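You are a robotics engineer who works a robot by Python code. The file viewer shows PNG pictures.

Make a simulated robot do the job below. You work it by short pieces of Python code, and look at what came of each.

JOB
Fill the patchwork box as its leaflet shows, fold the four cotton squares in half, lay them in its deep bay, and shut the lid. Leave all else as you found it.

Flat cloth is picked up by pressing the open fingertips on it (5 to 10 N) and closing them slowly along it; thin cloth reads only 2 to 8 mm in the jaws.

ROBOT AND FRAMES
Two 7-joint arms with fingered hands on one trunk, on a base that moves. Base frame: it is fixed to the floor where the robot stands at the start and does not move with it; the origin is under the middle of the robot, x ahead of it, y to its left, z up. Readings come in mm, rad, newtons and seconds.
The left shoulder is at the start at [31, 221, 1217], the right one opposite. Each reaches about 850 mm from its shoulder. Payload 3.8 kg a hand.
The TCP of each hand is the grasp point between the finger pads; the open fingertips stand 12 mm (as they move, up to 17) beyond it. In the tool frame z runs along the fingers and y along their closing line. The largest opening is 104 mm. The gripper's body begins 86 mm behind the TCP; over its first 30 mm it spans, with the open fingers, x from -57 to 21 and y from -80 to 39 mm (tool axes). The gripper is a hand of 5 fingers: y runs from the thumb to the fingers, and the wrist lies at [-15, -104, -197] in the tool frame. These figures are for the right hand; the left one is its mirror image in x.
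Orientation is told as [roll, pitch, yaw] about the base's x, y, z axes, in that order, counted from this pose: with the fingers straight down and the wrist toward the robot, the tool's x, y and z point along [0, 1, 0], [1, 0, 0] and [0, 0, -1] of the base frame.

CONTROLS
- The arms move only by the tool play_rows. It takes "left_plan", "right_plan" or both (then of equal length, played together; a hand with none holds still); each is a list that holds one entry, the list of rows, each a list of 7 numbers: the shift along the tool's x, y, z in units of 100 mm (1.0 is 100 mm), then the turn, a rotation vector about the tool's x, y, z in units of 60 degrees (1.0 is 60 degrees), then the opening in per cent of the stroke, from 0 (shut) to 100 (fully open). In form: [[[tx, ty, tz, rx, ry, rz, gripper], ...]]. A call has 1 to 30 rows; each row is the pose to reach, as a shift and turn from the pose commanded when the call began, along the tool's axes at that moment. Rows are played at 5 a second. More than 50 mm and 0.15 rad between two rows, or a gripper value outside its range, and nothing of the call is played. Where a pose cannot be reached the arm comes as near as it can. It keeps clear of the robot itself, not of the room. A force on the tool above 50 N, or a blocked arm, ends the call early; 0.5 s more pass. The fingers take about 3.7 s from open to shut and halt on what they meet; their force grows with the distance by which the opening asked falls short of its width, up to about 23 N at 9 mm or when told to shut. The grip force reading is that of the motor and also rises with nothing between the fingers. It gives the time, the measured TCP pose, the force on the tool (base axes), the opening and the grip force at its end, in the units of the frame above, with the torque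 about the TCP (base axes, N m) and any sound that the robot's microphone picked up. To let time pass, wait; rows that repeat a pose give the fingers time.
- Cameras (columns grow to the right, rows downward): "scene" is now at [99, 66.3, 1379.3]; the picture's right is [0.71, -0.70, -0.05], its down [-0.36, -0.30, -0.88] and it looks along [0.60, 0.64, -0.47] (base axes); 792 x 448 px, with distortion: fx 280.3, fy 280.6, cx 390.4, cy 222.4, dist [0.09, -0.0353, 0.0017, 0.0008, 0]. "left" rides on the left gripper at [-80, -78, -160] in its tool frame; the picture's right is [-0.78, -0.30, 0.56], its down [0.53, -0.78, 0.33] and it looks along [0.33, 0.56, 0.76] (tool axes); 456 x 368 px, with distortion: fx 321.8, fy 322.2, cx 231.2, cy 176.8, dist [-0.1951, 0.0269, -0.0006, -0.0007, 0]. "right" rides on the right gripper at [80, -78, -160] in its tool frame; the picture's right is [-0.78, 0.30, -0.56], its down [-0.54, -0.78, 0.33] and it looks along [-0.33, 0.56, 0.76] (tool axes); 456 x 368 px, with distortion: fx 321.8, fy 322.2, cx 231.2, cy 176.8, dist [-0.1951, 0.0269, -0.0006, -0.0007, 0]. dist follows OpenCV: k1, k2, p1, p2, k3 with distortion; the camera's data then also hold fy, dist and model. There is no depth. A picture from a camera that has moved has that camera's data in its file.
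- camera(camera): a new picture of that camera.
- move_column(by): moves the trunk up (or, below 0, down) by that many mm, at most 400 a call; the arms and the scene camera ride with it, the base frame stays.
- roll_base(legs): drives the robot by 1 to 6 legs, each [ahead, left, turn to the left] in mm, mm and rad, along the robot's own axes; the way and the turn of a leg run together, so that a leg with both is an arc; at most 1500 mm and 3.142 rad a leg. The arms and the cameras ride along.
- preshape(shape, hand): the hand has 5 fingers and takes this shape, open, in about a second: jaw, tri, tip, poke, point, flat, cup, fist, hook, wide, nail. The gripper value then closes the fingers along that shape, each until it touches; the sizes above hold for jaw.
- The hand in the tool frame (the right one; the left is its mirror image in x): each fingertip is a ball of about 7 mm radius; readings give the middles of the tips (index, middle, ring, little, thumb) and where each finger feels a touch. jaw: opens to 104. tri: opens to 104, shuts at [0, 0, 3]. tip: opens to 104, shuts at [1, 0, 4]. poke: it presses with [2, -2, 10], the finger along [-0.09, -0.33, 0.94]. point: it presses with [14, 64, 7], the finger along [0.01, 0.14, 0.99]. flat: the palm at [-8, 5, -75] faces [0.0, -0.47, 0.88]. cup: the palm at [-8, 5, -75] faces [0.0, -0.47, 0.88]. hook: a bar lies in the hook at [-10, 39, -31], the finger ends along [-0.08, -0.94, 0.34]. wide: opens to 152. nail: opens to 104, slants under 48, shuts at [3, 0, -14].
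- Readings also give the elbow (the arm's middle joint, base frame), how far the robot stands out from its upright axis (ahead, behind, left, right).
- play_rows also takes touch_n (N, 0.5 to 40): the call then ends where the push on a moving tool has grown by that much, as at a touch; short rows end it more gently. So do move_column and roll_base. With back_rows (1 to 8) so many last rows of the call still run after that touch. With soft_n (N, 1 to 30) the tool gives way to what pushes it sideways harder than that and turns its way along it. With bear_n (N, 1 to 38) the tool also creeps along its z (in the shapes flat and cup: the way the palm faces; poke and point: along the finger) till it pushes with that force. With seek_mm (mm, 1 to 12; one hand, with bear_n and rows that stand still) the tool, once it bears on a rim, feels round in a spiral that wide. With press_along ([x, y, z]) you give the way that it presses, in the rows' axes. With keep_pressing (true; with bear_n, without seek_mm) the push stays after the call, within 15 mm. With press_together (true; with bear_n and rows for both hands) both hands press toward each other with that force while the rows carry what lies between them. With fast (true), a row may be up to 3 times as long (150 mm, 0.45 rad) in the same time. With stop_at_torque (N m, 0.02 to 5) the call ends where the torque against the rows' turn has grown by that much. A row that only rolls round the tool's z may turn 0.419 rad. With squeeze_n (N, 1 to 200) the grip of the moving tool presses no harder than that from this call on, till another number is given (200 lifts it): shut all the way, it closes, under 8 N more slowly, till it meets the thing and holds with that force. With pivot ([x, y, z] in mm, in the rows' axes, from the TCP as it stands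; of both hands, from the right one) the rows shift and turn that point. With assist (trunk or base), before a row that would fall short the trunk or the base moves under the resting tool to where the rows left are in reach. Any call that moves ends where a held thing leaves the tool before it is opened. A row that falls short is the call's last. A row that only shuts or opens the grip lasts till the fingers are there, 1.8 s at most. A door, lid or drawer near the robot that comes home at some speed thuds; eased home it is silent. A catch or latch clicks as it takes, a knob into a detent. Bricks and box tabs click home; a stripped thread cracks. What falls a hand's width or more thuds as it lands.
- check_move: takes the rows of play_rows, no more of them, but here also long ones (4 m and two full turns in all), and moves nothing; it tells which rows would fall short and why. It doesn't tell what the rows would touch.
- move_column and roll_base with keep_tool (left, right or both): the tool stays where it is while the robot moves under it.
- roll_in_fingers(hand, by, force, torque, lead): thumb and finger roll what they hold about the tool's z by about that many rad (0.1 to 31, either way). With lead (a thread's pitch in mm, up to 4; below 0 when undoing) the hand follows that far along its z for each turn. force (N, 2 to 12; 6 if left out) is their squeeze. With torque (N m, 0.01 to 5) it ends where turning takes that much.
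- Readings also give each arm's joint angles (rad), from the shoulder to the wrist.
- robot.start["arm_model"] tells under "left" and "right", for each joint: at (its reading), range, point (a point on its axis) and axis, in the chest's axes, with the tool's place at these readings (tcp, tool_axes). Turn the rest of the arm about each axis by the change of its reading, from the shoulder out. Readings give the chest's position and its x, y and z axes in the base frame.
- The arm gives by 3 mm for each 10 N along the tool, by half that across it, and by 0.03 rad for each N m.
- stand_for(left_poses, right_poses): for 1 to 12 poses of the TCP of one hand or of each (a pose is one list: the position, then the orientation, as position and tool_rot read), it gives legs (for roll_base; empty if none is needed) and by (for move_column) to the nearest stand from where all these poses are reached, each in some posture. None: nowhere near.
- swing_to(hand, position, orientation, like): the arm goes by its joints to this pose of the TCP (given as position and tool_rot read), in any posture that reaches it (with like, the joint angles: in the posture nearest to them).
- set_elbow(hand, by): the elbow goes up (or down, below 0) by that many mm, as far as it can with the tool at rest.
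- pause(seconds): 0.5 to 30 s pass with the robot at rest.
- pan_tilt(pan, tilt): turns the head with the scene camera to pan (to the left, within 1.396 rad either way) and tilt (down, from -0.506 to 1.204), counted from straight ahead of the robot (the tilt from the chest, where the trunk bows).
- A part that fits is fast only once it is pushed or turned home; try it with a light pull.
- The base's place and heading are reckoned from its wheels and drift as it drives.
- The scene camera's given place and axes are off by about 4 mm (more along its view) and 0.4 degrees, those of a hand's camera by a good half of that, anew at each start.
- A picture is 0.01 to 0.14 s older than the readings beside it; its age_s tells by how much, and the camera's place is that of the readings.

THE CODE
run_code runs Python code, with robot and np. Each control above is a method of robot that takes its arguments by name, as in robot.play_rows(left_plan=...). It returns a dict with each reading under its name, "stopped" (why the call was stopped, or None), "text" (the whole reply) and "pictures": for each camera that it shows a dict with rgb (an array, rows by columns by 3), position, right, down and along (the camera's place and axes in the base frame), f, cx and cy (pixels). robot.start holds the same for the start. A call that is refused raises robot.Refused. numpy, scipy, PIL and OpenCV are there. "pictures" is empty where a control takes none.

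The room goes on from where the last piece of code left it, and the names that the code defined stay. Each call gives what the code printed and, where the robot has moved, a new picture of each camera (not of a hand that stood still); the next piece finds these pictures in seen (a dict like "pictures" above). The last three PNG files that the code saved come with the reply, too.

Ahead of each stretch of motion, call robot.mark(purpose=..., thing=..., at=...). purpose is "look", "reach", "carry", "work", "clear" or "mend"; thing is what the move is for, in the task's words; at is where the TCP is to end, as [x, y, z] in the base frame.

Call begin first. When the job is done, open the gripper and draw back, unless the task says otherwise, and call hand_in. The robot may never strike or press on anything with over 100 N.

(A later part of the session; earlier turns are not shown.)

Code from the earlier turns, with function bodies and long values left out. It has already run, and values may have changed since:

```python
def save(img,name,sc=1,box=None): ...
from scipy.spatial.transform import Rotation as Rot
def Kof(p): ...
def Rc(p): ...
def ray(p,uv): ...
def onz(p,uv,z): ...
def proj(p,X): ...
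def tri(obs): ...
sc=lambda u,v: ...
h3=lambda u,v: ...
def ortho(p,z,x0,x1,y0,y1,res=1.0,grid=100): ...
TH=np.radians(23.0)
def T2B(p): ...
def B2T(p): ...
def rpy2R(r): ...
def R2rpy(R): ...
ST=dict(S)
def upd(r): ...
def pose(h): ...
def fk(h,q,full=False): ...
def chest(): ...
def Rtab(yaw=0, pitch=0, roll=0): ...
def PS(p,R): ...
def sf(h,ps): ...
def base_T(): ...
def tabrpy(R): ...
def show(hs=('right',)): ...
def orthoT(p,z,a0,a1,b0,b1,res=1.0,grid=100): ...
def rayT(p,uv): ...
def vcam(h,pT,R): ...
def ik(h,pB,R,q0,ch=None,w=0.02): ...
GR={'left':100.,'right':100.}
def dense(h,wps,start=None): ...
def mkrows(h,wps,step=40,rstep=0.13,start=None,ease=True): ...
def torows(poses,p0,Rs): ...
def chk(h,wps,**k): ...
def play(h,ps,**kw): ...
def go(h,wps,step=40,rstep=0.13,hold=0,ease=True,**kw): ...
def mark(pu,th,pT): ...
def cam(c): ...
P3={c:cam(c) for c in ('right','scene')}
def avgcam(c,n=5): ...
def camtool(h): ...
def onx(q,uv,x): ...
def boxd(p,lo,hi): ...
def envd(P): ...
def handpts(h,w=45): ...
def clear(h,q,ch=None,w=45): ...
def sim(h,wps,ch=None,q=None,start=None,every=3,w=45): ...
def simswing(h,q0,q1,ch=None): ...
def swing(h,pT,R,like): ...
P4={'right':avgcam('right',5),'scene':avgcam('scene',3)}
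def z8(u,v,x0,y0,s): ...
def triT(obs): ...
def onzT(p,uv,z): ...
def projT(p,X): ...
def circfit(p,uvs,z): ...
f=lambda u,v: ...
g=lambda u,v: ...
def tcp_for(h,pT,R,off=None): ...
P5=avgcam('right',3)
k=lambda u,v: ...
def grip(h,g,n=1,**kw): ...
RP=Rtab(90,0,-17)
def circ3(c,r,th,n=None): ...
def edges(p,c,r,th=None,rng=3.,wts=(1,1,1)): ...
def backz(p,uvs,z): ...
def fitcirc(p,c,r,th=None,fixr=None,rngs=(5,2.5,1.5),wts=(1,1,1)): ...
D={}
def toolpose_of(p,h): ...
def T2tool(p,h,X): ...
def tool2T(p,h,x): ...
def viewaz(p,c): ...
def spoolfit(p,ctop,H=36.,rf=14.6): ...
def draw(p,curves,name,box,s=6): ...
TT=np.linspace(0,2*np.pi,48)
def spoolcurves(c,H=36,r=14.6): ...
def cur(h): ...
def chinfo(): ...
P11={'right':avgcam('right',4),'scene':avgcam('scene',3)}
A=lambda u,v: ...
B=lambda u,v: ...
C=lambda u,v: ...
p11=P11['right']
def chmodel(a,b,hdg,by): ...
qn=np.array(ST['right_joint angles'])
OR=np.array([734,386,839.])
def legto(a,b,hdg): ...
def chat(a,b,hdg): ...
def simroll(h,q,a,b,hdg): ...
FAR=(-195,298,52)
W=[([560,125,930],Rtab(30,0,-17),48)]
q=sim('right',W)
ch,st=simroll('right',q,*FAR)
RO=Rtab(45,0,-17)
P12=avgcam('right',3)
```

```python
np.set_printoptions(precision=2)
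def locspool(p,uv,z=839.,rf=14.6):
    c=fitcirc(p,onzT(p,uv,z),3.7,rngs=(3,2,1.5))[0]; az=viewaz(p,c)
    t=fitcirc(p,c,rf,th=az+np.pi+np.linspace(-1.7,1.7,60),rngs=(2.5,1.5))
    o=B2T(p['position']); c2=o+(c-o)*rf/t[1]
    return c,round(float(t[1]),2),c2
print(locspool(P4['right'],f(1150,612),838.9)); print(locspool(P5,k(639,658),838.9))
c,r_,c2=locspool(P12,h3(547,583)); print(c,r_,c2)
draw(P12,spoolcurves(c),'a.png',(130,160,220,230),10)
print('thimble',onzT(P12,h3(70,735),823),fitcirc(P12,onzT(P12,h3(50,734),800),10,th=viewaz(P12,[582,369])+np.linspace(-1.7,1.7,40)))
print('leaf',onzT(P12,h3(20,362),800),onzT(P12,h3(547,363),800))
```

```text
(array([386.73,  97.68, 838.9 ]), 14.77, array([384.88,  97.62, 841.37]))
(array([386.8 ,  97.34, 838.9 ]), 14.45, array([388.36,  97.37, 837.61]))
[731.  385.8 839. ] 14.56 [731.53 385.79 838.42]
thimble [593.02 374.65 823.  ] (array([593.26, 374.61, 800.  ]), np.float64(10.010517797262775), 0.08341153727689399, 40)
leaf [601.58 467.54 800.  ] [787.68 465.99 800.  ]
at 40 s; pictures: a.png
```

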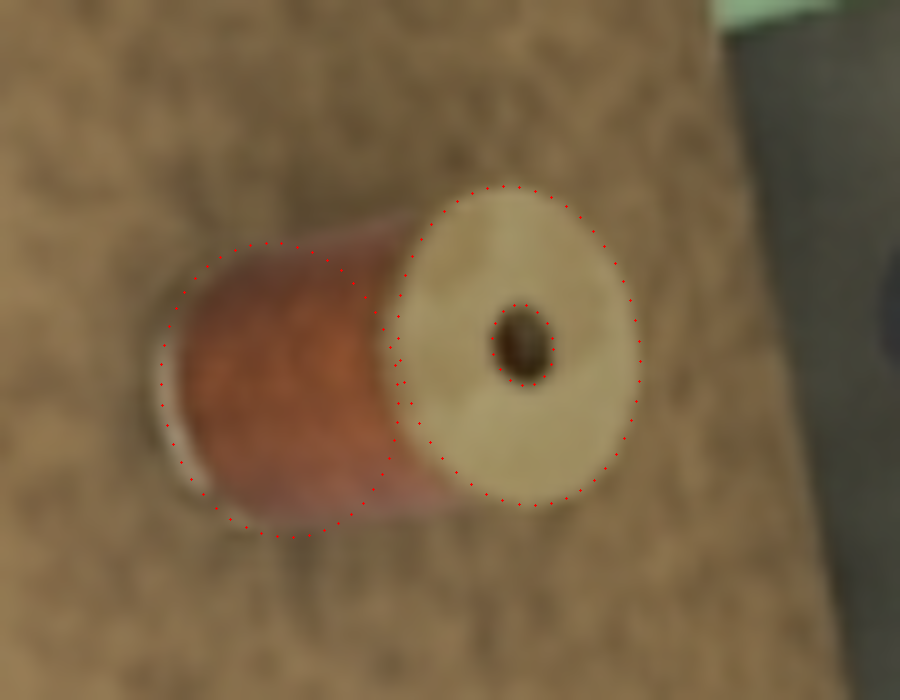

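```python
PIN={'right':np.array([0.4,-1.0,3.5]),'left':np.array([-0.4,-1.0,3.5])}
OR=np.array([731.2,385.8,838.8]); g0=tcp_for('right',OR-[0,0,11],RO)
W=[(g0+[-8,-4,48],RO,48),(g0,RO,48)]
sim('right',W); 
ps=mkrows('right',W,step=28); r=robot.check_move(right_plan=[torows(ps,*pose('right'))]); print(r['text'])
if 'every row is in reach' in r['text']:
    mark('reach','orange spool',g0); play('right',ps); show()
    P13=avgcam('right',3); c,r_,c2=locspool(P13,projT(P13,OR)[0],OR[2]); print(c,r_,c2,triT([(P12,projT(P12,OR)[0]),(P13,projT(P13,c)[0])]),T2tool(P13,'right',c-[0,0,11]))
    draw(P13,spoolcurves(c),'a.png',(140,150,300,330),6)
```

```text
0 [689. 364. 921.] e0 el [ 315.  157. 1021.] ((98, 'lid'), (50, 'leaflet', 5)) [1.42, 1.19, -0.71, 1.06, 1.03, -1.21, -0.24]
3 [731. 387. 845.] e0 el [ 321.  223. 1009.] ((57, 'lid'), (28, 'leaflet', 5)) [1.48, 0.95, -0.74, 0.64, 0.99, -1.01, -0.43]
4 [731. 387. 831.] e0 el [ 320.  225. 1004.] ((55, 'lid'), (18, 'table', 0)) [1.46, 0.94, -0.74, 0.62, 0.99, -0.98, -0.43]
every row is in reach
right fingertips at the last pose, as now bent (base frame): [[917.0, 681.0, 824.0], [933.0, 675.0, 829.0], [917.0, 639.0, 891.0], [925.0, 635.0, 901.0], [901.0, 618.0, 828.0]]
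stopped: None | t 41.8 | base (array([-191.99,  298.33]), np.float64(51.1)) | chest [-165.6   332.11 1062.1 ] | travel [-142.0, 315.0]
right [731.8  387.03 831.2 ] ypr [ 44.78   0.11 -17.02] w 48.9 gf 0.0 F [0.03 0.32 0.1 ] elbow [ 321.23  226.49 1004.2 ] q [1.452, 0.937, -0.719, 0.616, 0.976, -0.984, -0.433]
[733.42 386.88 838.8 ] 14.55 [733.92 386.77 838.38] (array([732.14, 386.42, 838.9 ]), [1.0, 1.0]) [0.17 0.89 3.49]
at 42 s; pictures: scene, right, a.png
```

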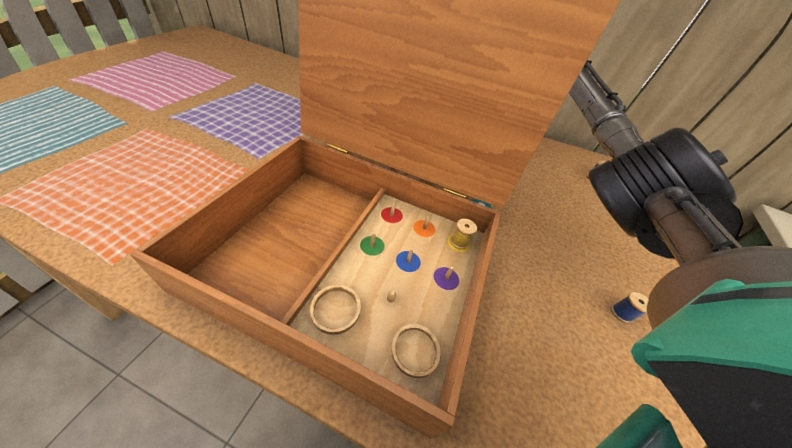

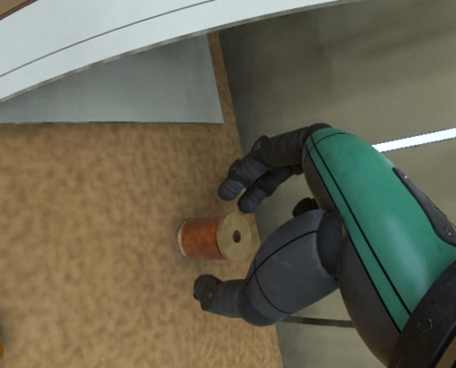

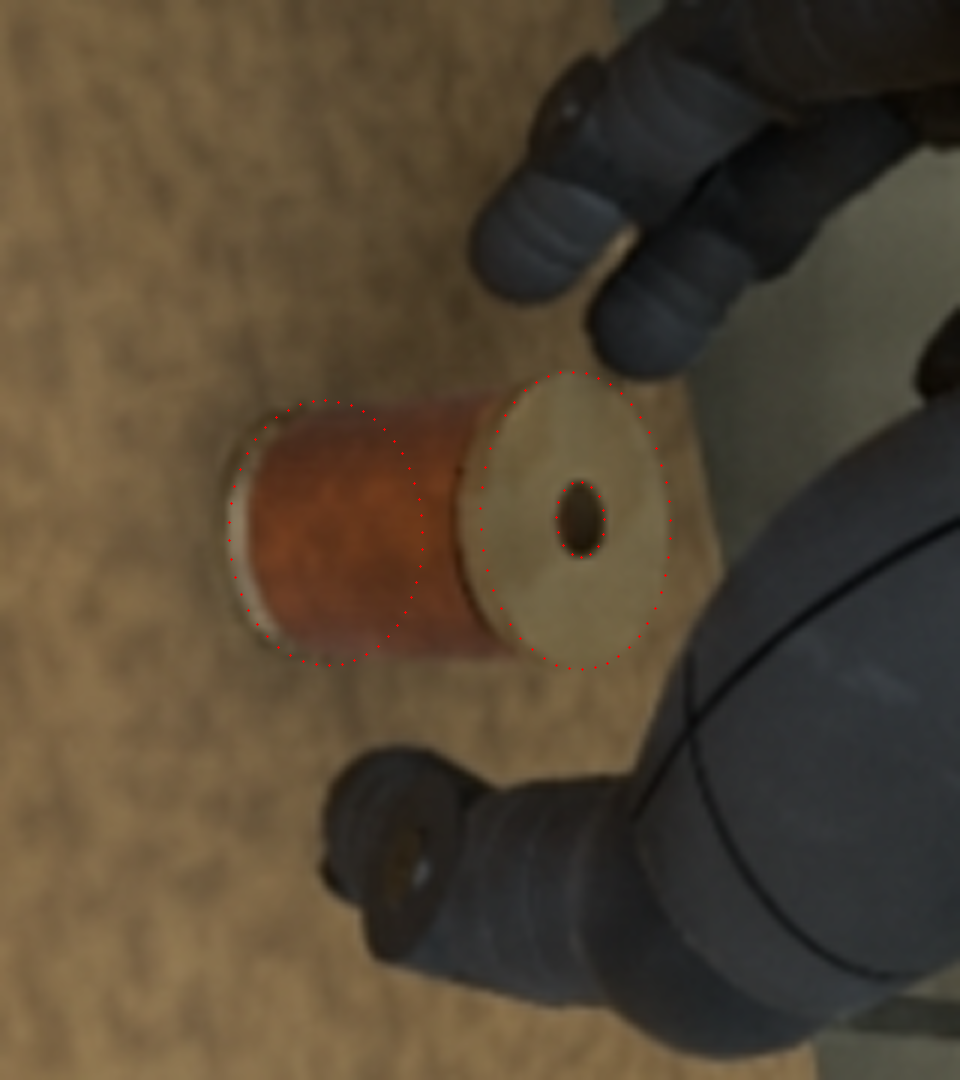

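```python
r=grip('right',0,squeeze_n=8); show(); print(r['right_fingertips'],r.get('right_touch'))
P14=avgcam('right',3); h14,b14=spoolfit(P14,c); print(h14,b14); top_tool=T2tool(P14,'right',h14[0]); print(top_tool)
NEAR=(-290,280,38)
p,R=cur('right')
W1=[(p+[-3,-2,35],R),([680,345,935],R)]
q=sim('right',W1,w=22)
ch,st=simroll('right',q,*NEAR)
W2=[([330,235,960],Rtab(75,0,-17)),([262,340,955],Rtab(88,0,-17)),([270,445,935],RP)]
q=sim('right',W2,ch=ch,q=q,start=st,w=22,every=2)
```

```text
stopped: None | t 44.1 | base (array([-191.99,  298.33]), np.float64(51.1)) | chest [-165.51  332.07 1062.1 ] | travel [-142.0, 315.0]
right [731.8  387.03 831.2 ] ypr [ 44.78   0.11 -17.02] w 20.9 gf 5.4 F [0.38 0.38 0.3 ] elbow [ 320.9   226.74 1002.9 ] q [1.452, 0.939, -0.719, 0.616, 0.976, -0.984, -0.433]
[[8.0, 10.3, 3.8], [-8.5, 18.2, 3.4], [-25.3, -6.5, -58.4], [-35.2, -7.6, -64.7], [0.8, -20.1, 2.7]] [[5.3, 5.9, 3.9], [-7.6, 13.3, 3.0], None, None, [-1.2, -13.8, 3.1]]
(array([733.73, 385.84, 838.8 ]), np.float64(3.707260056481853), 0.2624910881845566, 52) (array([735.41, 385.75, 802.8 ]), np.float64(15.569225252245202), 0.22148611332689505, 28)
[-3.96  0.32 -6.73]
0 [731. 386. 849.] e0 el [ 321.  224. 1009.] ((56, 'lid'), (31, 'leaflet', 13)) [1.48, 0.95, -0.72, 0.64, 0.97, -1.02, -0.43]
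3 [690. 353. 928.] e0 el [ 314.  152. 1022.] ((104, 'lid'), (66, 'leaflet', 5)) [1.4, 1.2, -0.67, 1.06, 1.04, -1.23, -0.27]
4 [680. 345. 935.] e0 el [ 310.  137. 1025.] ((109, 'lid'), (74, 'leaflet', 5)) [1.37, 1.25, -0.66, 1.13, 1.07, -1.24, -0.24]
0.25 [656.72 289.89 935.03] [ 41.46   0.11 -17.02] ((129, 'lid'), (103, 'wall', 4))
0.5 [630.58 235.43 935.03] [ 38.19   0.11 -17.02] ((153, 'table'), (112, 'lid', 17))
0.75 [601.58 181.14 935.03] [ 34.91   0.11 -17.02] ((153, 'table'), (122, 'table', 0))
1 [569.75 127.19 935.03] [ 31.64   0.11 -17.02] ((153, 'table'), (122, 'table', 0))
0 [549. 130. 938.] e0 el [ 149.  -13. 1030.] ((158, 'table'), (125, 'table', 0)) [1.29, 1.34, -0.65, 1.26, 1.16, -1.23, -0.22]
2 [474. 149. 949.] e0 el [  98.  -68. 1075.] ((191, 'lid'), (136, 'table', 0)) [1.11, 1.66, -0.65, 1.61, 1.48, -1.09, -0.23]
4 [405. 181. 956.] e0 el [  59.  -90. 1110.] ((173, 'lid'), (122, 'lid', 13)) [1.14, 1.86, -0.74, 1.87, 1.71, -0.98, -0.34]
6 [341. 226. 960.] e0 el [  42.  -98. 1116.] ((155, 'lid'), (70, 'lid', 5)) [1.21, 1.92, -0.77, 2.06, 1.84, -0.96, -0.46]
8 [287. 281. 959.] e0 el [  55.  -93. 1108.] ((136, 'lid'), (46, 'lid', 4)) [1.21, 1.86, -0.71, 2.2, 1.82, -0.98, -0.41]
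10 [262. 352. 954.] e0 el [ 117.  -52. 1056.] ((105, 'lid'), (47, 'lid', 10)) [1.14, 1.54, -0.57, 2.21, 1.63, -1.14, -0.28]
12 [267. 428. 939.] e0 el [169.  30. 993.] ((79, 'lid'), (40, 'lid', 10)) [1.22, 1.15, -0.63, 2.09, 1.35, -1.33, -0.2]
13 [270. 445. 935.] e0 el [175.  48. 986.] ((75, 'lid'), (37, 'lid', 10)) [1.24, 1.08, -0.66, 2.05, 1.3, -1.35, -0.2]
at 44 s; pictures: scene, right
```

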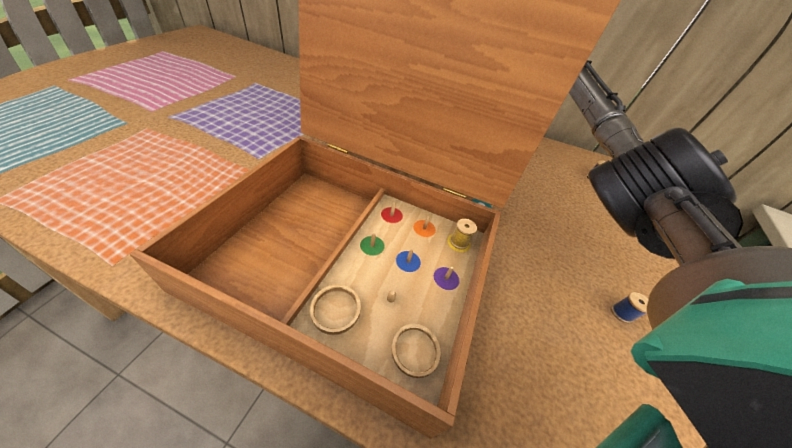

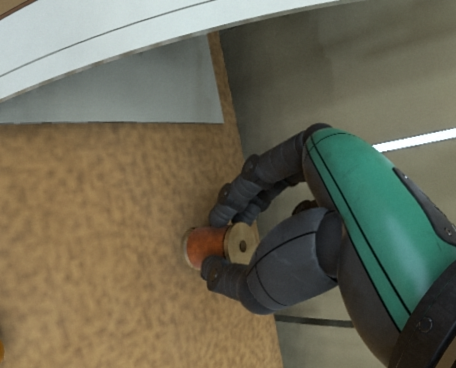

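```python
P14=avgcam('right',3)
c=onzT(P14,(243,246),838.8); h14,b14=spoolfit(P14,c); print(h14,b14,T2tool(P14,'right',h14[0]-[0,0,11]),locspool(P14,(243,246),838.8))
draw(P14,spoolcurves(h14[0]),'a.png',(150,170,300,310),8)
```

```text
(array([737.21, 379.84, 838.8 ]), np.float64(3.5075952989100143), 0.11631003487457292, 72) (array([739.79, 378.75, 802.8 ]), np.float64(15.75350189564746), 0.13197570372212297, 37) [-7.15 -1.4   5.76] (array([737.21, 379.84, 838.8 ]), 15.49, array([728.69, 382.19, 845.86]))
at 44 s; pictures: a.png
```

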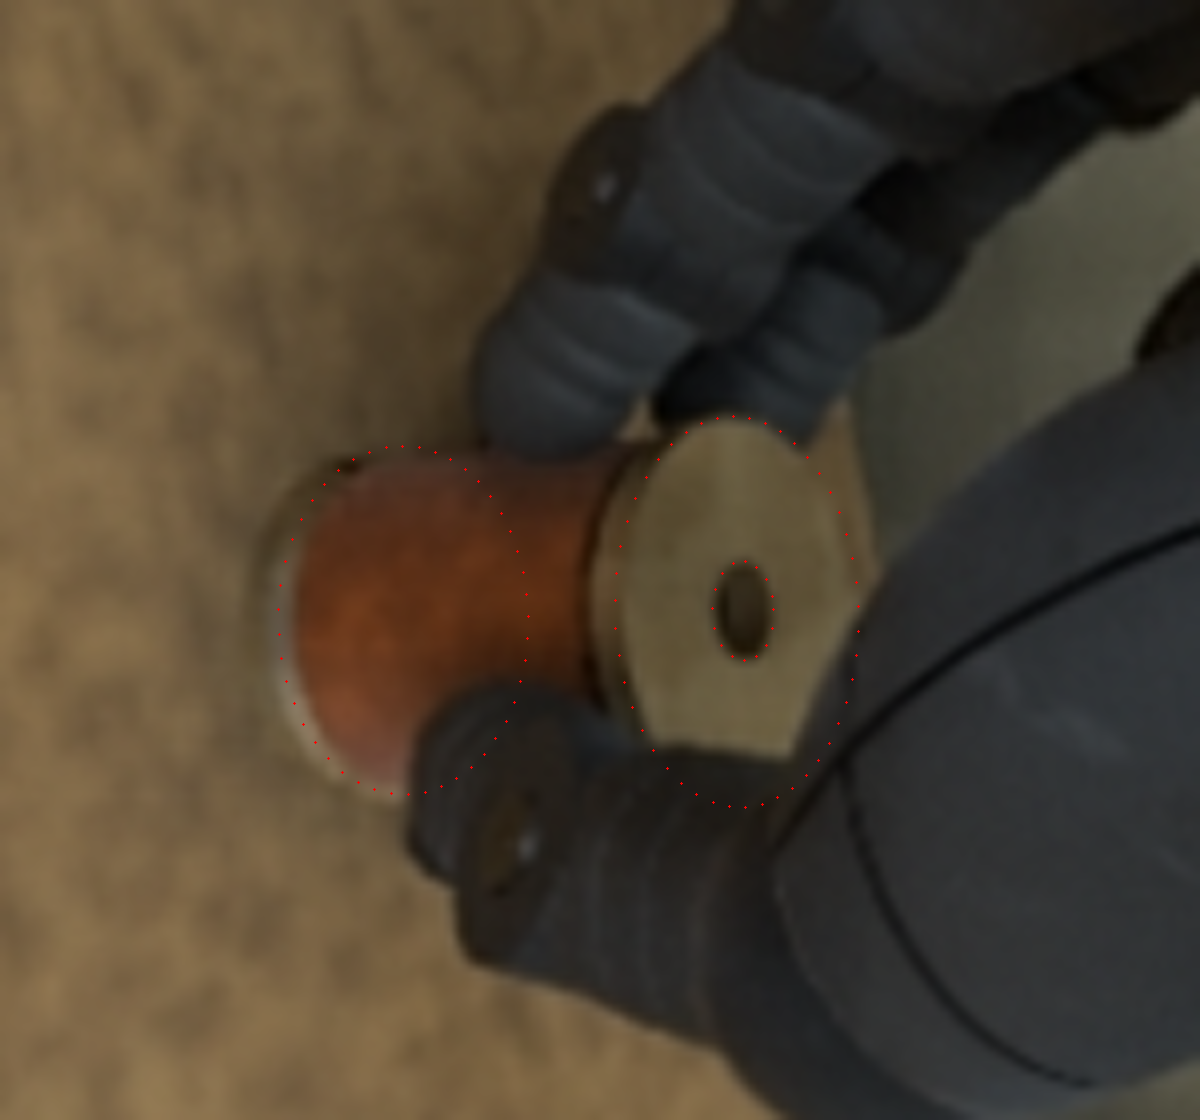

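```python
mark('mend','orange spool',cur('right')[0])
grip('right',42); show()
P15=avgcam('right',3); c,r_,c2=locspool(P15,(241,245),838.6); print(c,r_,c2,T2tool(P15,'right',c-[0,0,13]))
draw(P15,spoolcurves(c),'a.png',(150,170,300,310),8)
print('first grasp: ',T2tool(P5,'right',np.array([386.8,97.34,838.9-12.8])))
```

```text
stopped: None | t 45.5 | base (array([-191.99,  298.33]), np.float64(51.1)) | chest [-165.51  332.07 1062.1 ] | travel [-142.0, 315.0]
right [731.8  387.03 831.1 ] ypr [ 44.78   0.11 -17.02] w 44.0 gf 0.1 F [0.21 0.24 0.1 ] elbow [ 320.9   226.74 1002.9 ] q [1.452, 0.939, -0.719, 0.616, 0.976, -0.984, -0.433]
[735.66 379.27 838.6 ] 14.5 [736.67 378.99 837.76] [-5.86 -2.88  7.65]
first grasp:  [ 1.52 -2.15  2.92]
at 46 s; pictures: scene, right, a.png
```

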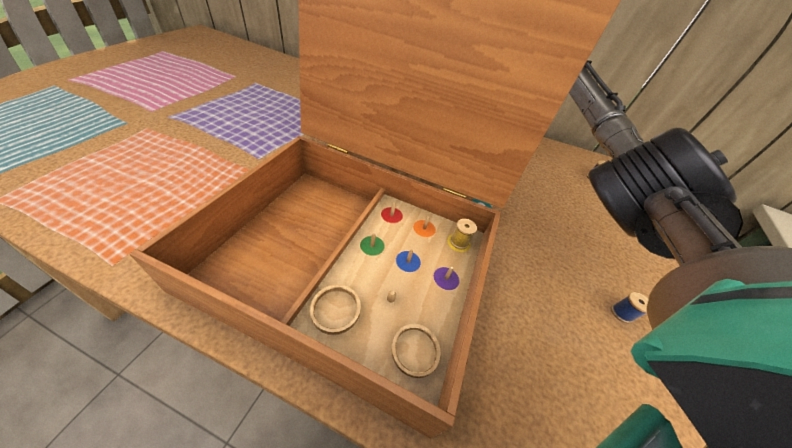

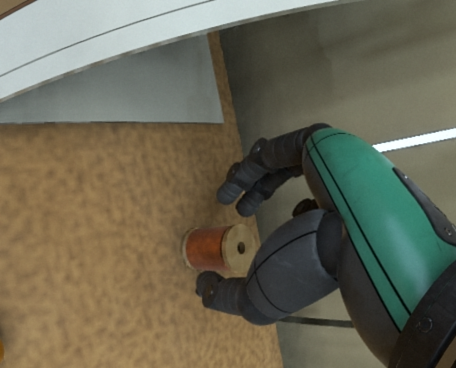

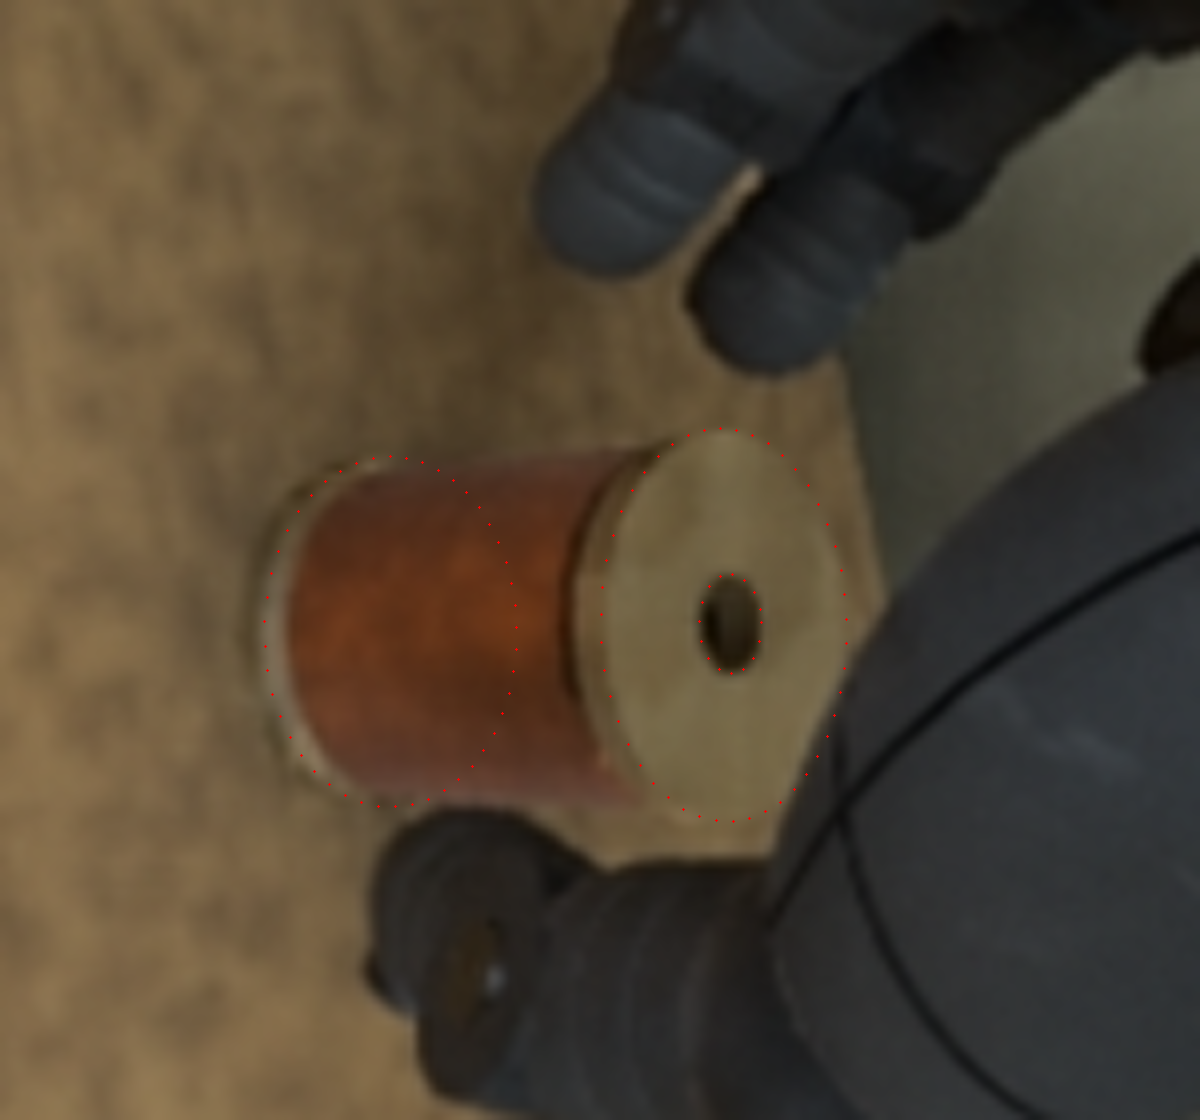

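```python
PIN={'right':np.array([1.8,-2.4,3.0]),'left':np.array([-1.8,-2.4,3.0])}
g0=tcp_for('right',c-[0,0,13.3],RO)
mark('mend','orange spool',g0)
go('right',[(g0,RO,40)],step=6)
P15=avgcam('right',2); c,r_,c2=locspool(P15,projT(P15,c)[0],838.6); x=T2tool(P15,'right',c-[0,0,13.3]); print(x)
if np.abs(x-PIN['right']).max()<1.5:
    r=grip('right',0,squeeze_n=8); show(); print(r['right_fingertips'],r.get('right_touch'))
    P14=avgcam('right',3); h14,b14=spoolfit(P14,c); print(h14,b14); top_tool=T2tool(P14,'right',h14[0]); print(top_tool)
    draw(P14,spoolcurves(h14[0]),'a.png',(150,170,300,310),8)
```

```text
[ 1.18 -2.48  3.3 ]
stopped: None | t 48.0 | base (array([-191.99,  298.33]), np.float64(51.1)) | chest [-165.64  332.01 1062.2 ] | travel [-142.0, 315.0]
right [737.94 380.51 828.7 ] ypr [ 45.3    0.11 -16.96] w 21.8 gf 7.8 F [0.05 0.63 0.3 ] elbow [ 321.27  235.27 1008.1 ] q [1.487, 0.911, -0.712, 0.527, 0.986, -0.965, -0.508]
[[8.9, 16.1, 4.5], [-9.4, 15.7, 3.8], [-24.6, -7.3, -60.8], [-35.5, -8.1, -66.3], [0.3, -21.2, 3.1]] [[5.9, 12.0, 4.3], [-8.0, 11.0, 2.8], None, None, [-0.8, -14.7, 3.6]]
(array([737.58, 379.1 , 838.6 ]), np.float64(3.763623353829066), 0.03875189571689819, 72) (array([737.18, 378.9 , 802.6 ]), np.float64(14.38872150408547), 0.04299068986781229, 39)
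[-3.12 -1.62 -9.22]
at 48 s; pictures: scene, right, a.png
```

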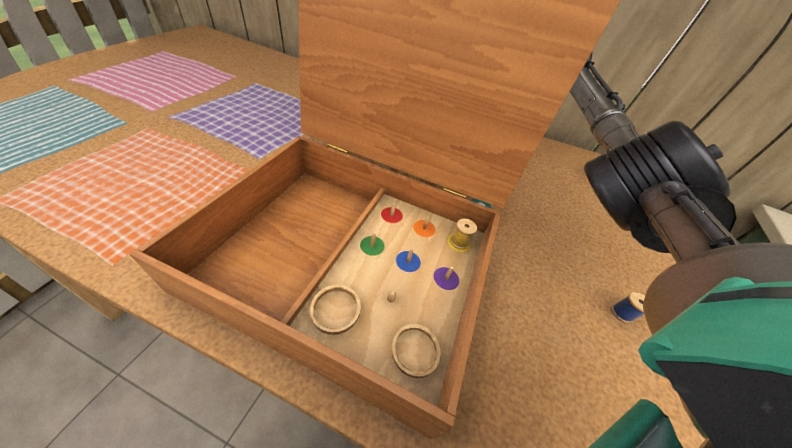

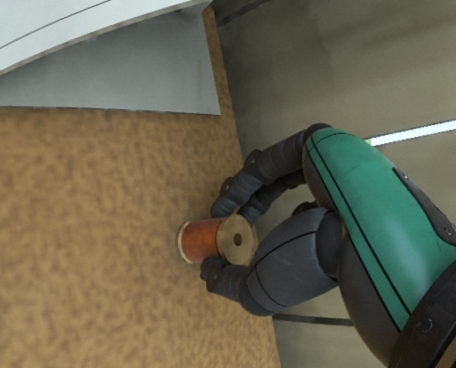

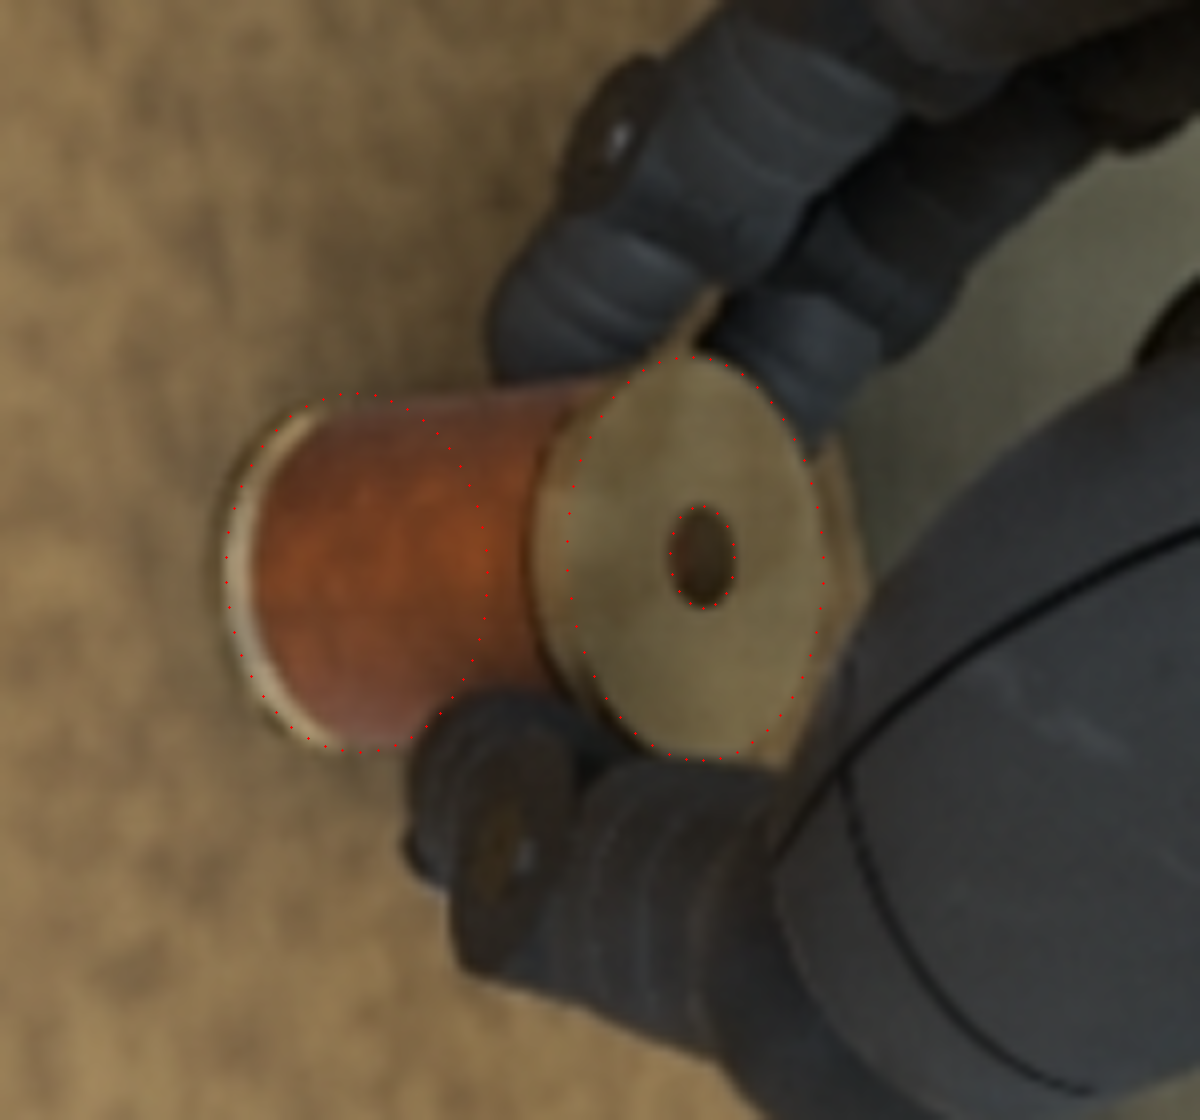

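```python
mark('carry','orange spool',[278,447,876])
p,R=cur('right')
go('right',[(p+[-3,-2,35],R),([680,345,935],R)])
r=upd(robot.roll_base(legs=[legto(*NEAR)])); show()
W2=[([330,235,960],Rtab(75,0,-17)),([262,340,955],Rtab(88,0,-17)),([274,446,920],RP)]
go('right',W2); show()
def findpeg(p,guess,names=None):
    c,r,e,n=fitcirc(p,guess,18,rngs=(9,6,3,1.5)); o=B2T(p['position']); c2=o+(c-o)*18.0/r
    return c,round(float(r),2),round(e,2),n,c2
P16=avgcam('right',4)
for k_ in ('orange','blue','purple','red','green'): print(k_,findpeg(P16,D[k_]),D[k_])
h16,b16=spoolfit(P16,tool2T(P16,'right',top_tool)); print(h16,b16)
draw(P16,spoolcurves(h16[0])+[circ3(findpeg(P16,D['orange'])[0],18,TT)],'a.png',(110,180,280,310),8)
```

```text
stopped: None | t 52.1 | base (array([-288.38,  280.37]), np.float64(38.5)) | chest [-254.09  305.35 1061.9 ] | travel [-141.0, 315.0]
right [572.81 130.46 933.9 ] ypr [ 32.58  -0.11 -16.9 ] w 19.6 gf 8.2 F [ 0.3  0.2 -0.4] elbow [ 164.9     7.14 1026.9 ] q [1.379, 1.271, -0.693, 1.136, 1.098, -1.223, -0.241]
stopped: None | t 55.3 | base (array([-288.28,  280.33]), np.float64(38.5)) | chest [-254.74  305.09 1062.4 ] | travel [-141.0, 315.0]
right [273.48 446.43 921.  ] ypr [ 89.82   0.   -16.79] w 19.5 gf 7.8 F [ 0.16  0.37 -0.3 ] elbow [176.    38.16 998.9 ] q [1.299, 1.136, -0.778, 2.053, 1.319, -1.262, -0.182]
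orange (array([279.2 , 448.17, 837.  ]), 18.11, 0.07, 71, array([278.44, 447.7 , 838.26])) [278.2  444.63 837.  ]
blue (array([206.81, 448.9 , 837.  ]), 18.26, 0.04, 72, array([205.99, 447.75, 840.09])) [205.9 446.1 837. ]
purple (array([206.8 , 390.25, 837.  ]), 18.34, 0.05, 69, array([205.74, 389.85, 841.02])) [205.59 387.6  837.  ]
red (array([278.99, 506.1 , 837.  ]), 17.97, 0.06, 71, array([279.24, 506.36, 836.59])) [278.38 502.52 837.  ]
green (array([206.8 , 507.32, 837.  ]), 18.22, 0.05, 69, array([206.11, 505.63, 839.62])) [206.27 504.43 837.  ]
(array([274.2 , 444.17, 930.58]), np.float64(3.7587699884705312), 0.11861269417445763, 72) (array([275.3 , 443.74, 894.58]), np.float64(14.528075783676426), 0.1112567156729849, 35)
at 55 s; pictures: scene, right, left, a.png
```

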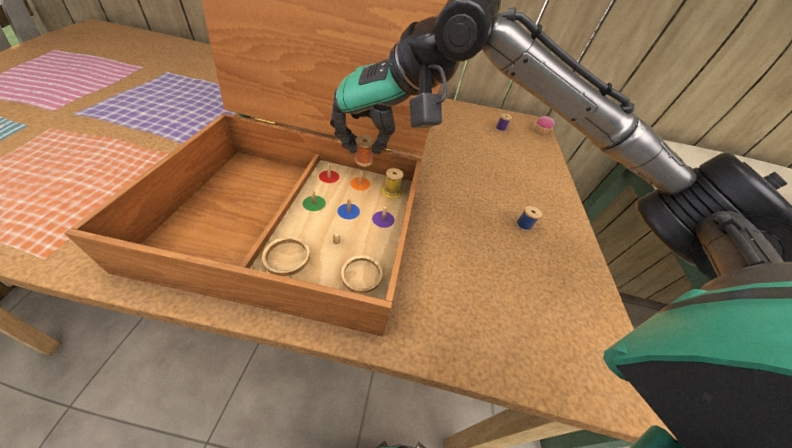

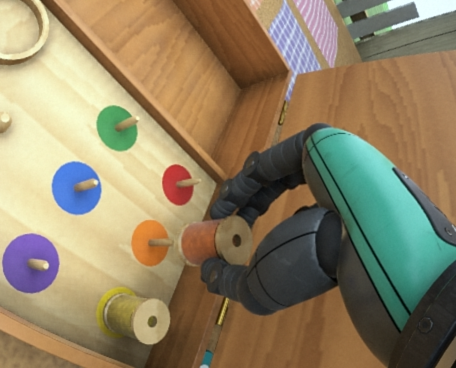

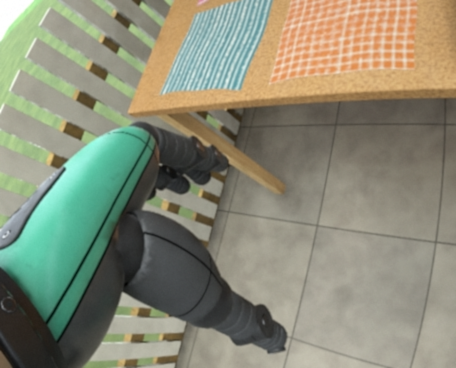

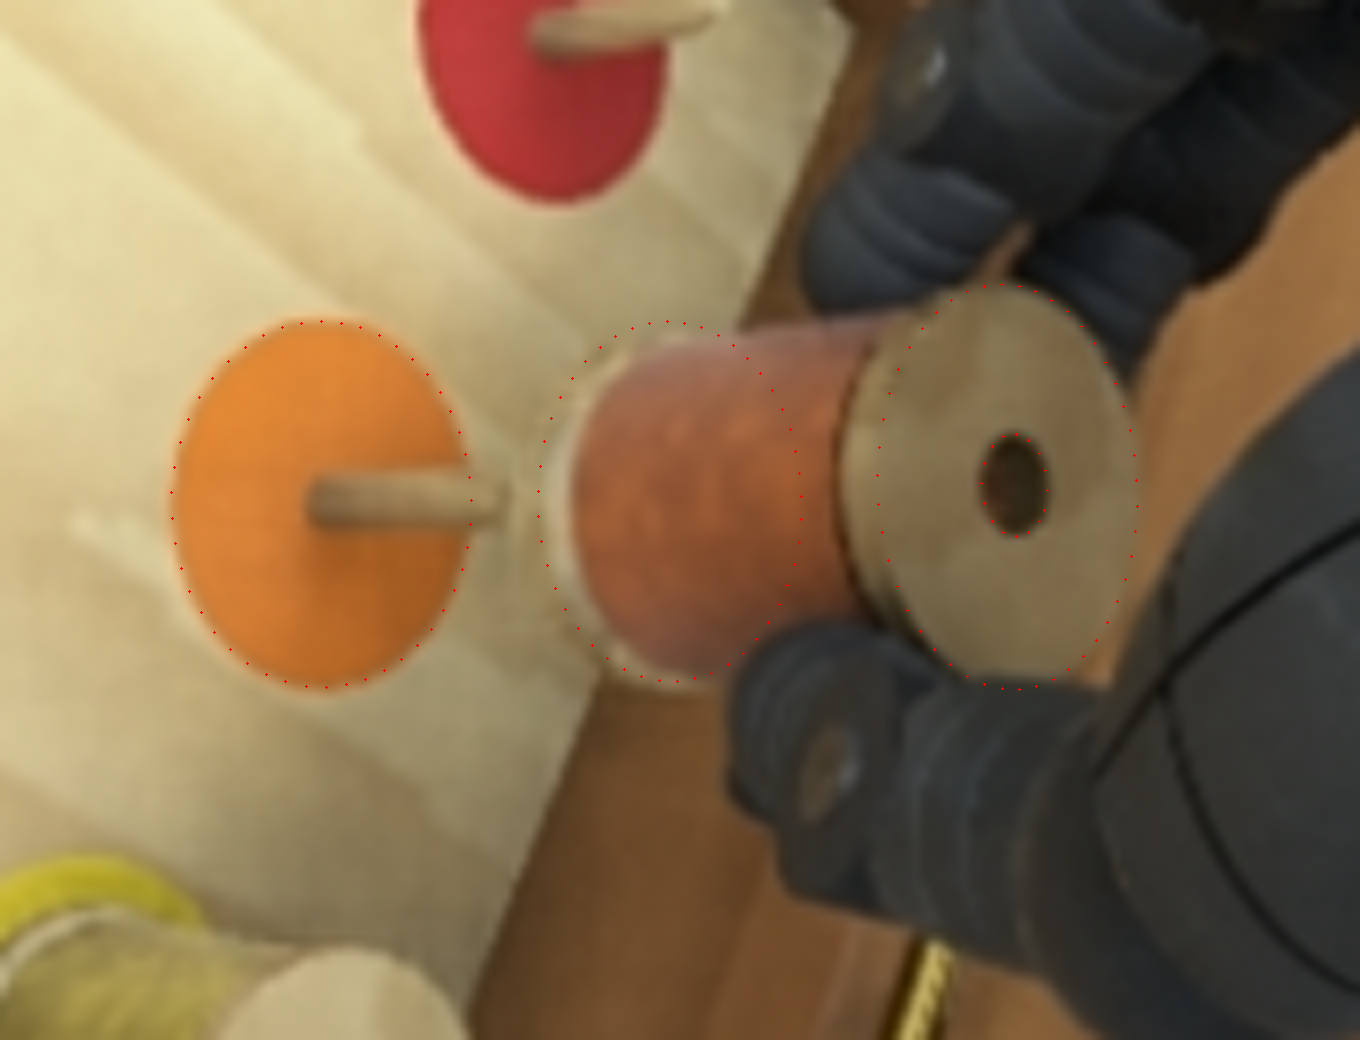

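```python
def insert(h,bot,peg,ztop,zend,tn=3):
    p,R=cur(h); off=p-np.array(bot)
    z0=bot[2]; zs=[z for z in np.arange(ztop+3,zend,-5)]+[zend]
    P=[np.array(bot)*(1-s)+s*np.array([peg[0],peg[1],ztop+7]) for s in np.linspace(0,1,max(2,int(np.ceil((z0-ztop-7)/5))+1))[1:]]
    for i,x in enumerate(P):
        w=min(1,1.5*(i+1)/len(P)); x[:2]=np.array(bot[:2])*(1-w)+w*np.array(peg[:2])
    P+=[np.array([peg[0],peg[1],z]) for z in zs]
    return play(h,[(T2B(x+off),R,GR[h]) for x in P],touch_n=tn)
mark('carry','orange spool',[277,450,871])
r=insert('right',[275.2,443.8,890.6],[278.8,447.9],865,840); show()
P9=cam('right'); save(P9['rgb'],'a.png',6,(110,170,300,330))
```

```text
stopped: None | t 58.1 | base (array([-288.25,  280.42]), np.float64(38.5)) | chest [-254.61  305.14 1062.4 ] | travel [-141.0, 315.0]
right [277.52 450.58 869.8 ] ypr [ 89.7   -0.11 -16.9 ] w 19.7 gf 7.7 F [1.4  0.49 0.6 ] elbow [170.1  32.2 985.9] q [1.194, 1.148, -0.819, 2.053, 1.234, -1.145, -0.183]
at 58 s; pictures: scene, right, a.png
```

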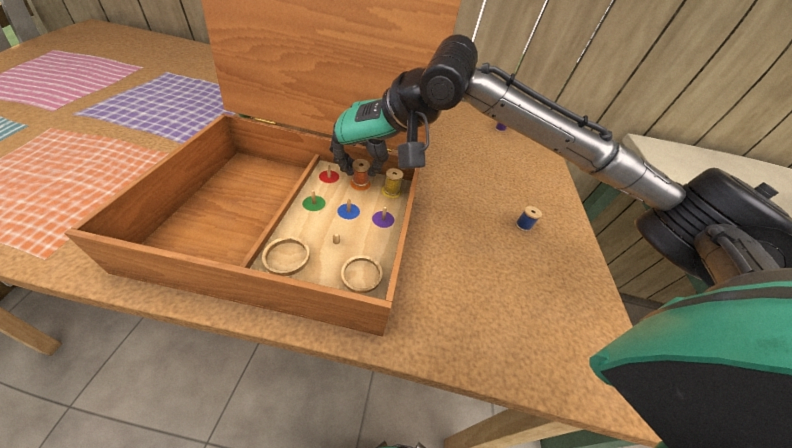

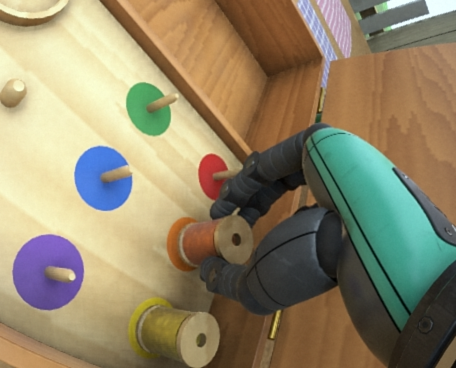

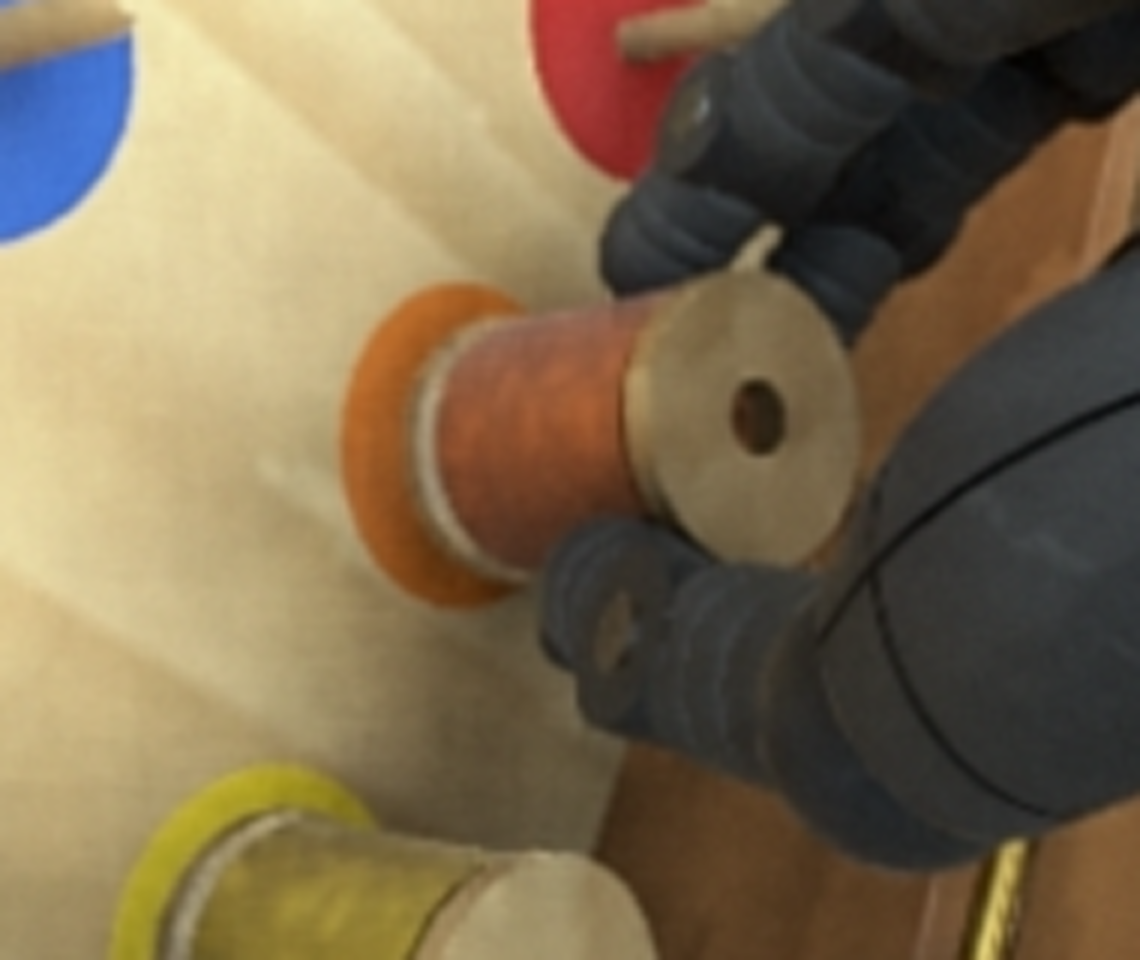

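```python
qn=np.array(ST['right_joint angles'])
RD=np.array([540,584,839.])
for st_ in [(-195,298,52),(-195,298,60),(-200,340,55)]:
  ch=chat(*st_)
  for o in ((100,0,-17),(115,0,-17),(130,0,-17),(145,0,-17),(115,-8,-17),(130,0,-10)):
    R=Rtab(*o); q,e,er,el,wr=ik('right',T2B(tcp_for('right',RD-[0,0,13],R)),R,[1.45,.94,-.72,.62,.98,-.98,-.43],ch)
    print(st_,o,'e%.0f'%e,clear('right',q,ch),el.round(),wr.round(),q.round(2).tolist())
```

```text
(-195, 298, 52) (100, 0, -17) e0 ((8, 'lid'), (16, 'table', 0)) [310. 225. 966.] [ 516.  476. 1022.] [1.25, 0.92, -0.69, 1.18, 1.38, -1.14, -0.91]
(-195, 298, 52) (115, 0, -17) e0 ((5, 'lid'), (16, 'table', 0)) [311. 248. 970.] [ 545.  474. 1022.] [1.31, 0.85, -0.66, 1.0, 1.51, -1.28, -1.28]
(-195, 298, 52) (130, 0, -17) e0 ((-8, 'lid'), (16, 'table', 0)) [310. 284. 987.] [ 573.  479. 1022.] [1.44, 0.74, -0.67, 0.73, 1.55, -1.46, -1.64]
(-195, 298, 52) (145, 0, -17) e7 ((-25, 'lid'), (17, 'table', 0)) [ 300.  335. 1023.] [ 592.  487. 1024.] [1.72, 0.51, -0.65, 0.13, 1.4, -1.64, -2.13]
(-195, 298, 52) (115, -8, -17) e0 ((20, 'lid'), (16, 'table', 2)) [309. 236. 962.] [ 556.  450. 1006.] [1.24, 0.87, -0.59, 0.99, 1.64, -1.24, -1.35]
(-195, 298, 52) (130, 0, -10) e1 ((-27, 'lid'), (17, 'table', 0)) [ 294.  351. 1040.] [ 591.  494. 1026.] [1.7, 0.53, -0.73, 0.19, 1.45, -1.56, -1.81]
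(-195, 298, 60) (100, 0, -17) e0 ((14, 'lid'), (16, 'table', 0)) [320. 214. 983.] [ 516.  476. 1022.] [1.05, 1.19, -0.6, 1.32, 1.52, -1.06, -0.88]
(-195, 298, 60) (115, 0, -17) e0 ((16, 'lid'), (16, 'table', 0)) [321. 236. 977.] [ 545.  474. 1023.] [1.11, 1.11, -0.57, 1.16, 1.64, -1.23, -1.25]
(-195, 298, 60) (130, 0, -17) e0 ((4, 'lid'), (16, 'table', 0)) [322. 270. 979.] [ 573.  479. 1022.] [1.24, 1.01, -0.57, 0.94, 1.67, -1.44, -1.58]
(-195, 298, 60) (145, 0, -17) e0 ((-33, 'lid'), (16, 'table', 0)) [320. 318. 997.] [ 599.  491. 1022.] [1.44, 0.87, -0.63, 0.61, 1.61, -1.65, -1.93]
(-195, 298, 60) (115, -8, -17) e0 ((30, 'lid'), (16, 'table', 2)) [318. 224. 971.] [ 556.  450. 1006.] [1.02, 1.13, -0.49, 1.14, 1.79, -1.17, -1.33]
(-195, 298, 60) (130, 0, -10) e0 ((-27, 'lid'), (17, 'table', 0)) [320. 310. 993.] [ 592.  494. 1026.] [1.4, 0.9, -0.62, 0.7, 1.58, -1.57, -1.61]
(-200, 340, 55) (100, 0, -17) e0 ((5, 'lid'), (16, 'table', 0)) [307. 225. 977.] [ 516.  476. 1022.] [1.08, 1.14, -0.61, 1.32, 1.52, -1.1, -0.93]
(-200, 340, 55) (115, 0, -17) e0 ((4, 'lid'), (16, 'table', 0)) [310. 248. 973.] [ 545.  474. 1022.] [1.15, 1.06, -0.59, 1.15, 1.63, -1.26, -1.29]
(-200, 340, 55) (130, 0, -17) e0 ((-5, 'lid'), (16, 'table', 0)) [312. 283. 977.] [ 573.  479. 1022.] [1.27, 0.96, -0.6, 0.93, 1.66, -1.47, -1.62]
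(-200, 340, 55) (145, 0, -17) e0 ((-40, 'lid'), (16, 'table', 0)) [312. 331. 998.] [ 599.  491. 1022.] [1.46, 0.82, -0.65, 0.6, 1.6, -1.68, -1.97]
(-200, 340, 55) (115, -8, -17) e0 ((18, 'lid'), (16, 'table', 2)) [306. 238. 967.] [ 556.  450. 1006.] [1.06, 1.08, -0.51, 1.12, 1.77, -1.22, -1.37]
(-200, 340, 55) (130, 0, -10) e0 ((-37, 'lid'), (17, 'table', 0)) [312. 323. 993.] [ 592.  494. 1026.] [1.43, 0.85, -0.64, 0.69, 1.58, -1.6, -1.64]
at 58 s; pictures: none, as the robot has not moved
```

```python
def evalpath(h,wps,ch,q,start,w=40):
    ps=mkrows(h,wps,start=start); me=0;ma=999;mh=999;mq=0
    for p,R,g in ps:
        q,e,er,el,wr=ik(h,p,R,q,ch); cl=clear(h,q,ch,w); me=max(me,e); ma=min(ma,cl[0][0]); mq=max(mq,q[3])
        if cl[1][1]!='table': mh=min(mh,cl[1][0])
    return q,(round(me),ma,mh,round(float(mq),2))
RL=lambda y:Rtab(y,0,17)
ql=np.array(ST['left_joint angles'])
for st_ in [(-215,830,-45),(-200,830,-40),(-200,870,-40),(-190,800,-30),(-190,850,-30),(-200,880,-50)]:
  ch=chat(*st_)
  for yw in (-90,-105):
    t,R=fk('left',ql); s0=(ch[1]@t+ch[0],ch[1]@R)
    q,a1=evalpath('left',[([480,740,960],RL(-80)),([535,600,900],RL(yw)),([540,584,829],RL(yw))],ch,ql,s0)
    cl=clear('left',q,ch)[0]
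    q,a2=evalpath('left',[([538,590,880],RL(yw)),([500,720,930],RL(yw)),([400,850,960],RL(-100)),([275,800,960],RL(-100)),([255,660,950],RL(-92)),([278,506,900],RL(-90))],ch,q,(T2B([540,584,829]),RL(yw)),25)
    print(st_,yw,B2T(s0[0]).round(),a1,cl,a2)
```

```text
(-215, 830, -45) -90 [ 372.  872. 1058.] (0, 31, -10, 2.03) (31, 'lid') (0, 23, 7, 2.46)
(-215, 830, -45) -105 [ 372.  872. 1058.] (0, 40, 6, 2.03) (41, 'lid') (0, 24, 22, 2.46)
(-200, 830, -40) -90 [ 381.  923. 1058.] (0, 34, -6, 2.05) (35, 'lid') (0, 34, 7, 2.46)
(-200, 830, -40) -105 [ 381.  923. 1058.] (0, 43, 7, 2.05) (44, 'lid') (0, 43, 22, 2.46)
(-200, 870, -40) -90 [ 381.  963. 1058.] (0, 34, -7, 2.05) (34, 'lid') (0, 34, 7, 2.42)
(-200, 870, -40) -105 [ 381.  963. 1058.] (0, 41, 6, 2.05) (42, 'lid') (0, 41, 22, 2.42)
(-190, 800, -30) -90 [ 366.  993. 1058.] (0, 28, -9, 2.05) (28, 'lid') (7, 28, 7, 2.42)
(-190, 800, -30) -105 [ 366.  993. 1058.] (0, 36, 5, 2.05) (36, 'lid') (7, 36, 21, 2.42)
(-190, 850, -30) -90 [ 366. 1043. 1058.] (42, 36, -8, 2.06) (46, 'lid') (42, 42, 7, 2.36)
(-190, 850, -30) -105 [ 366. 1043. 1058.] (49, 47, 5, 2.06) (63, 'lid') (45, 52, 18, 2.36)
(-200, 880, -50) -90 [ 389.  871. 1058.] (0, 39, -5, 2.04) (43, 'lid') (4, 23, 7, 2.48)
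(-200, 880, -50) -105 [ 389.  871. 1058.] (0, 50, 8, 2.04) (53, 'lid') (4, 23, 22, 2.48)
at 58 s; pictures: none, as the robot has not moved
```

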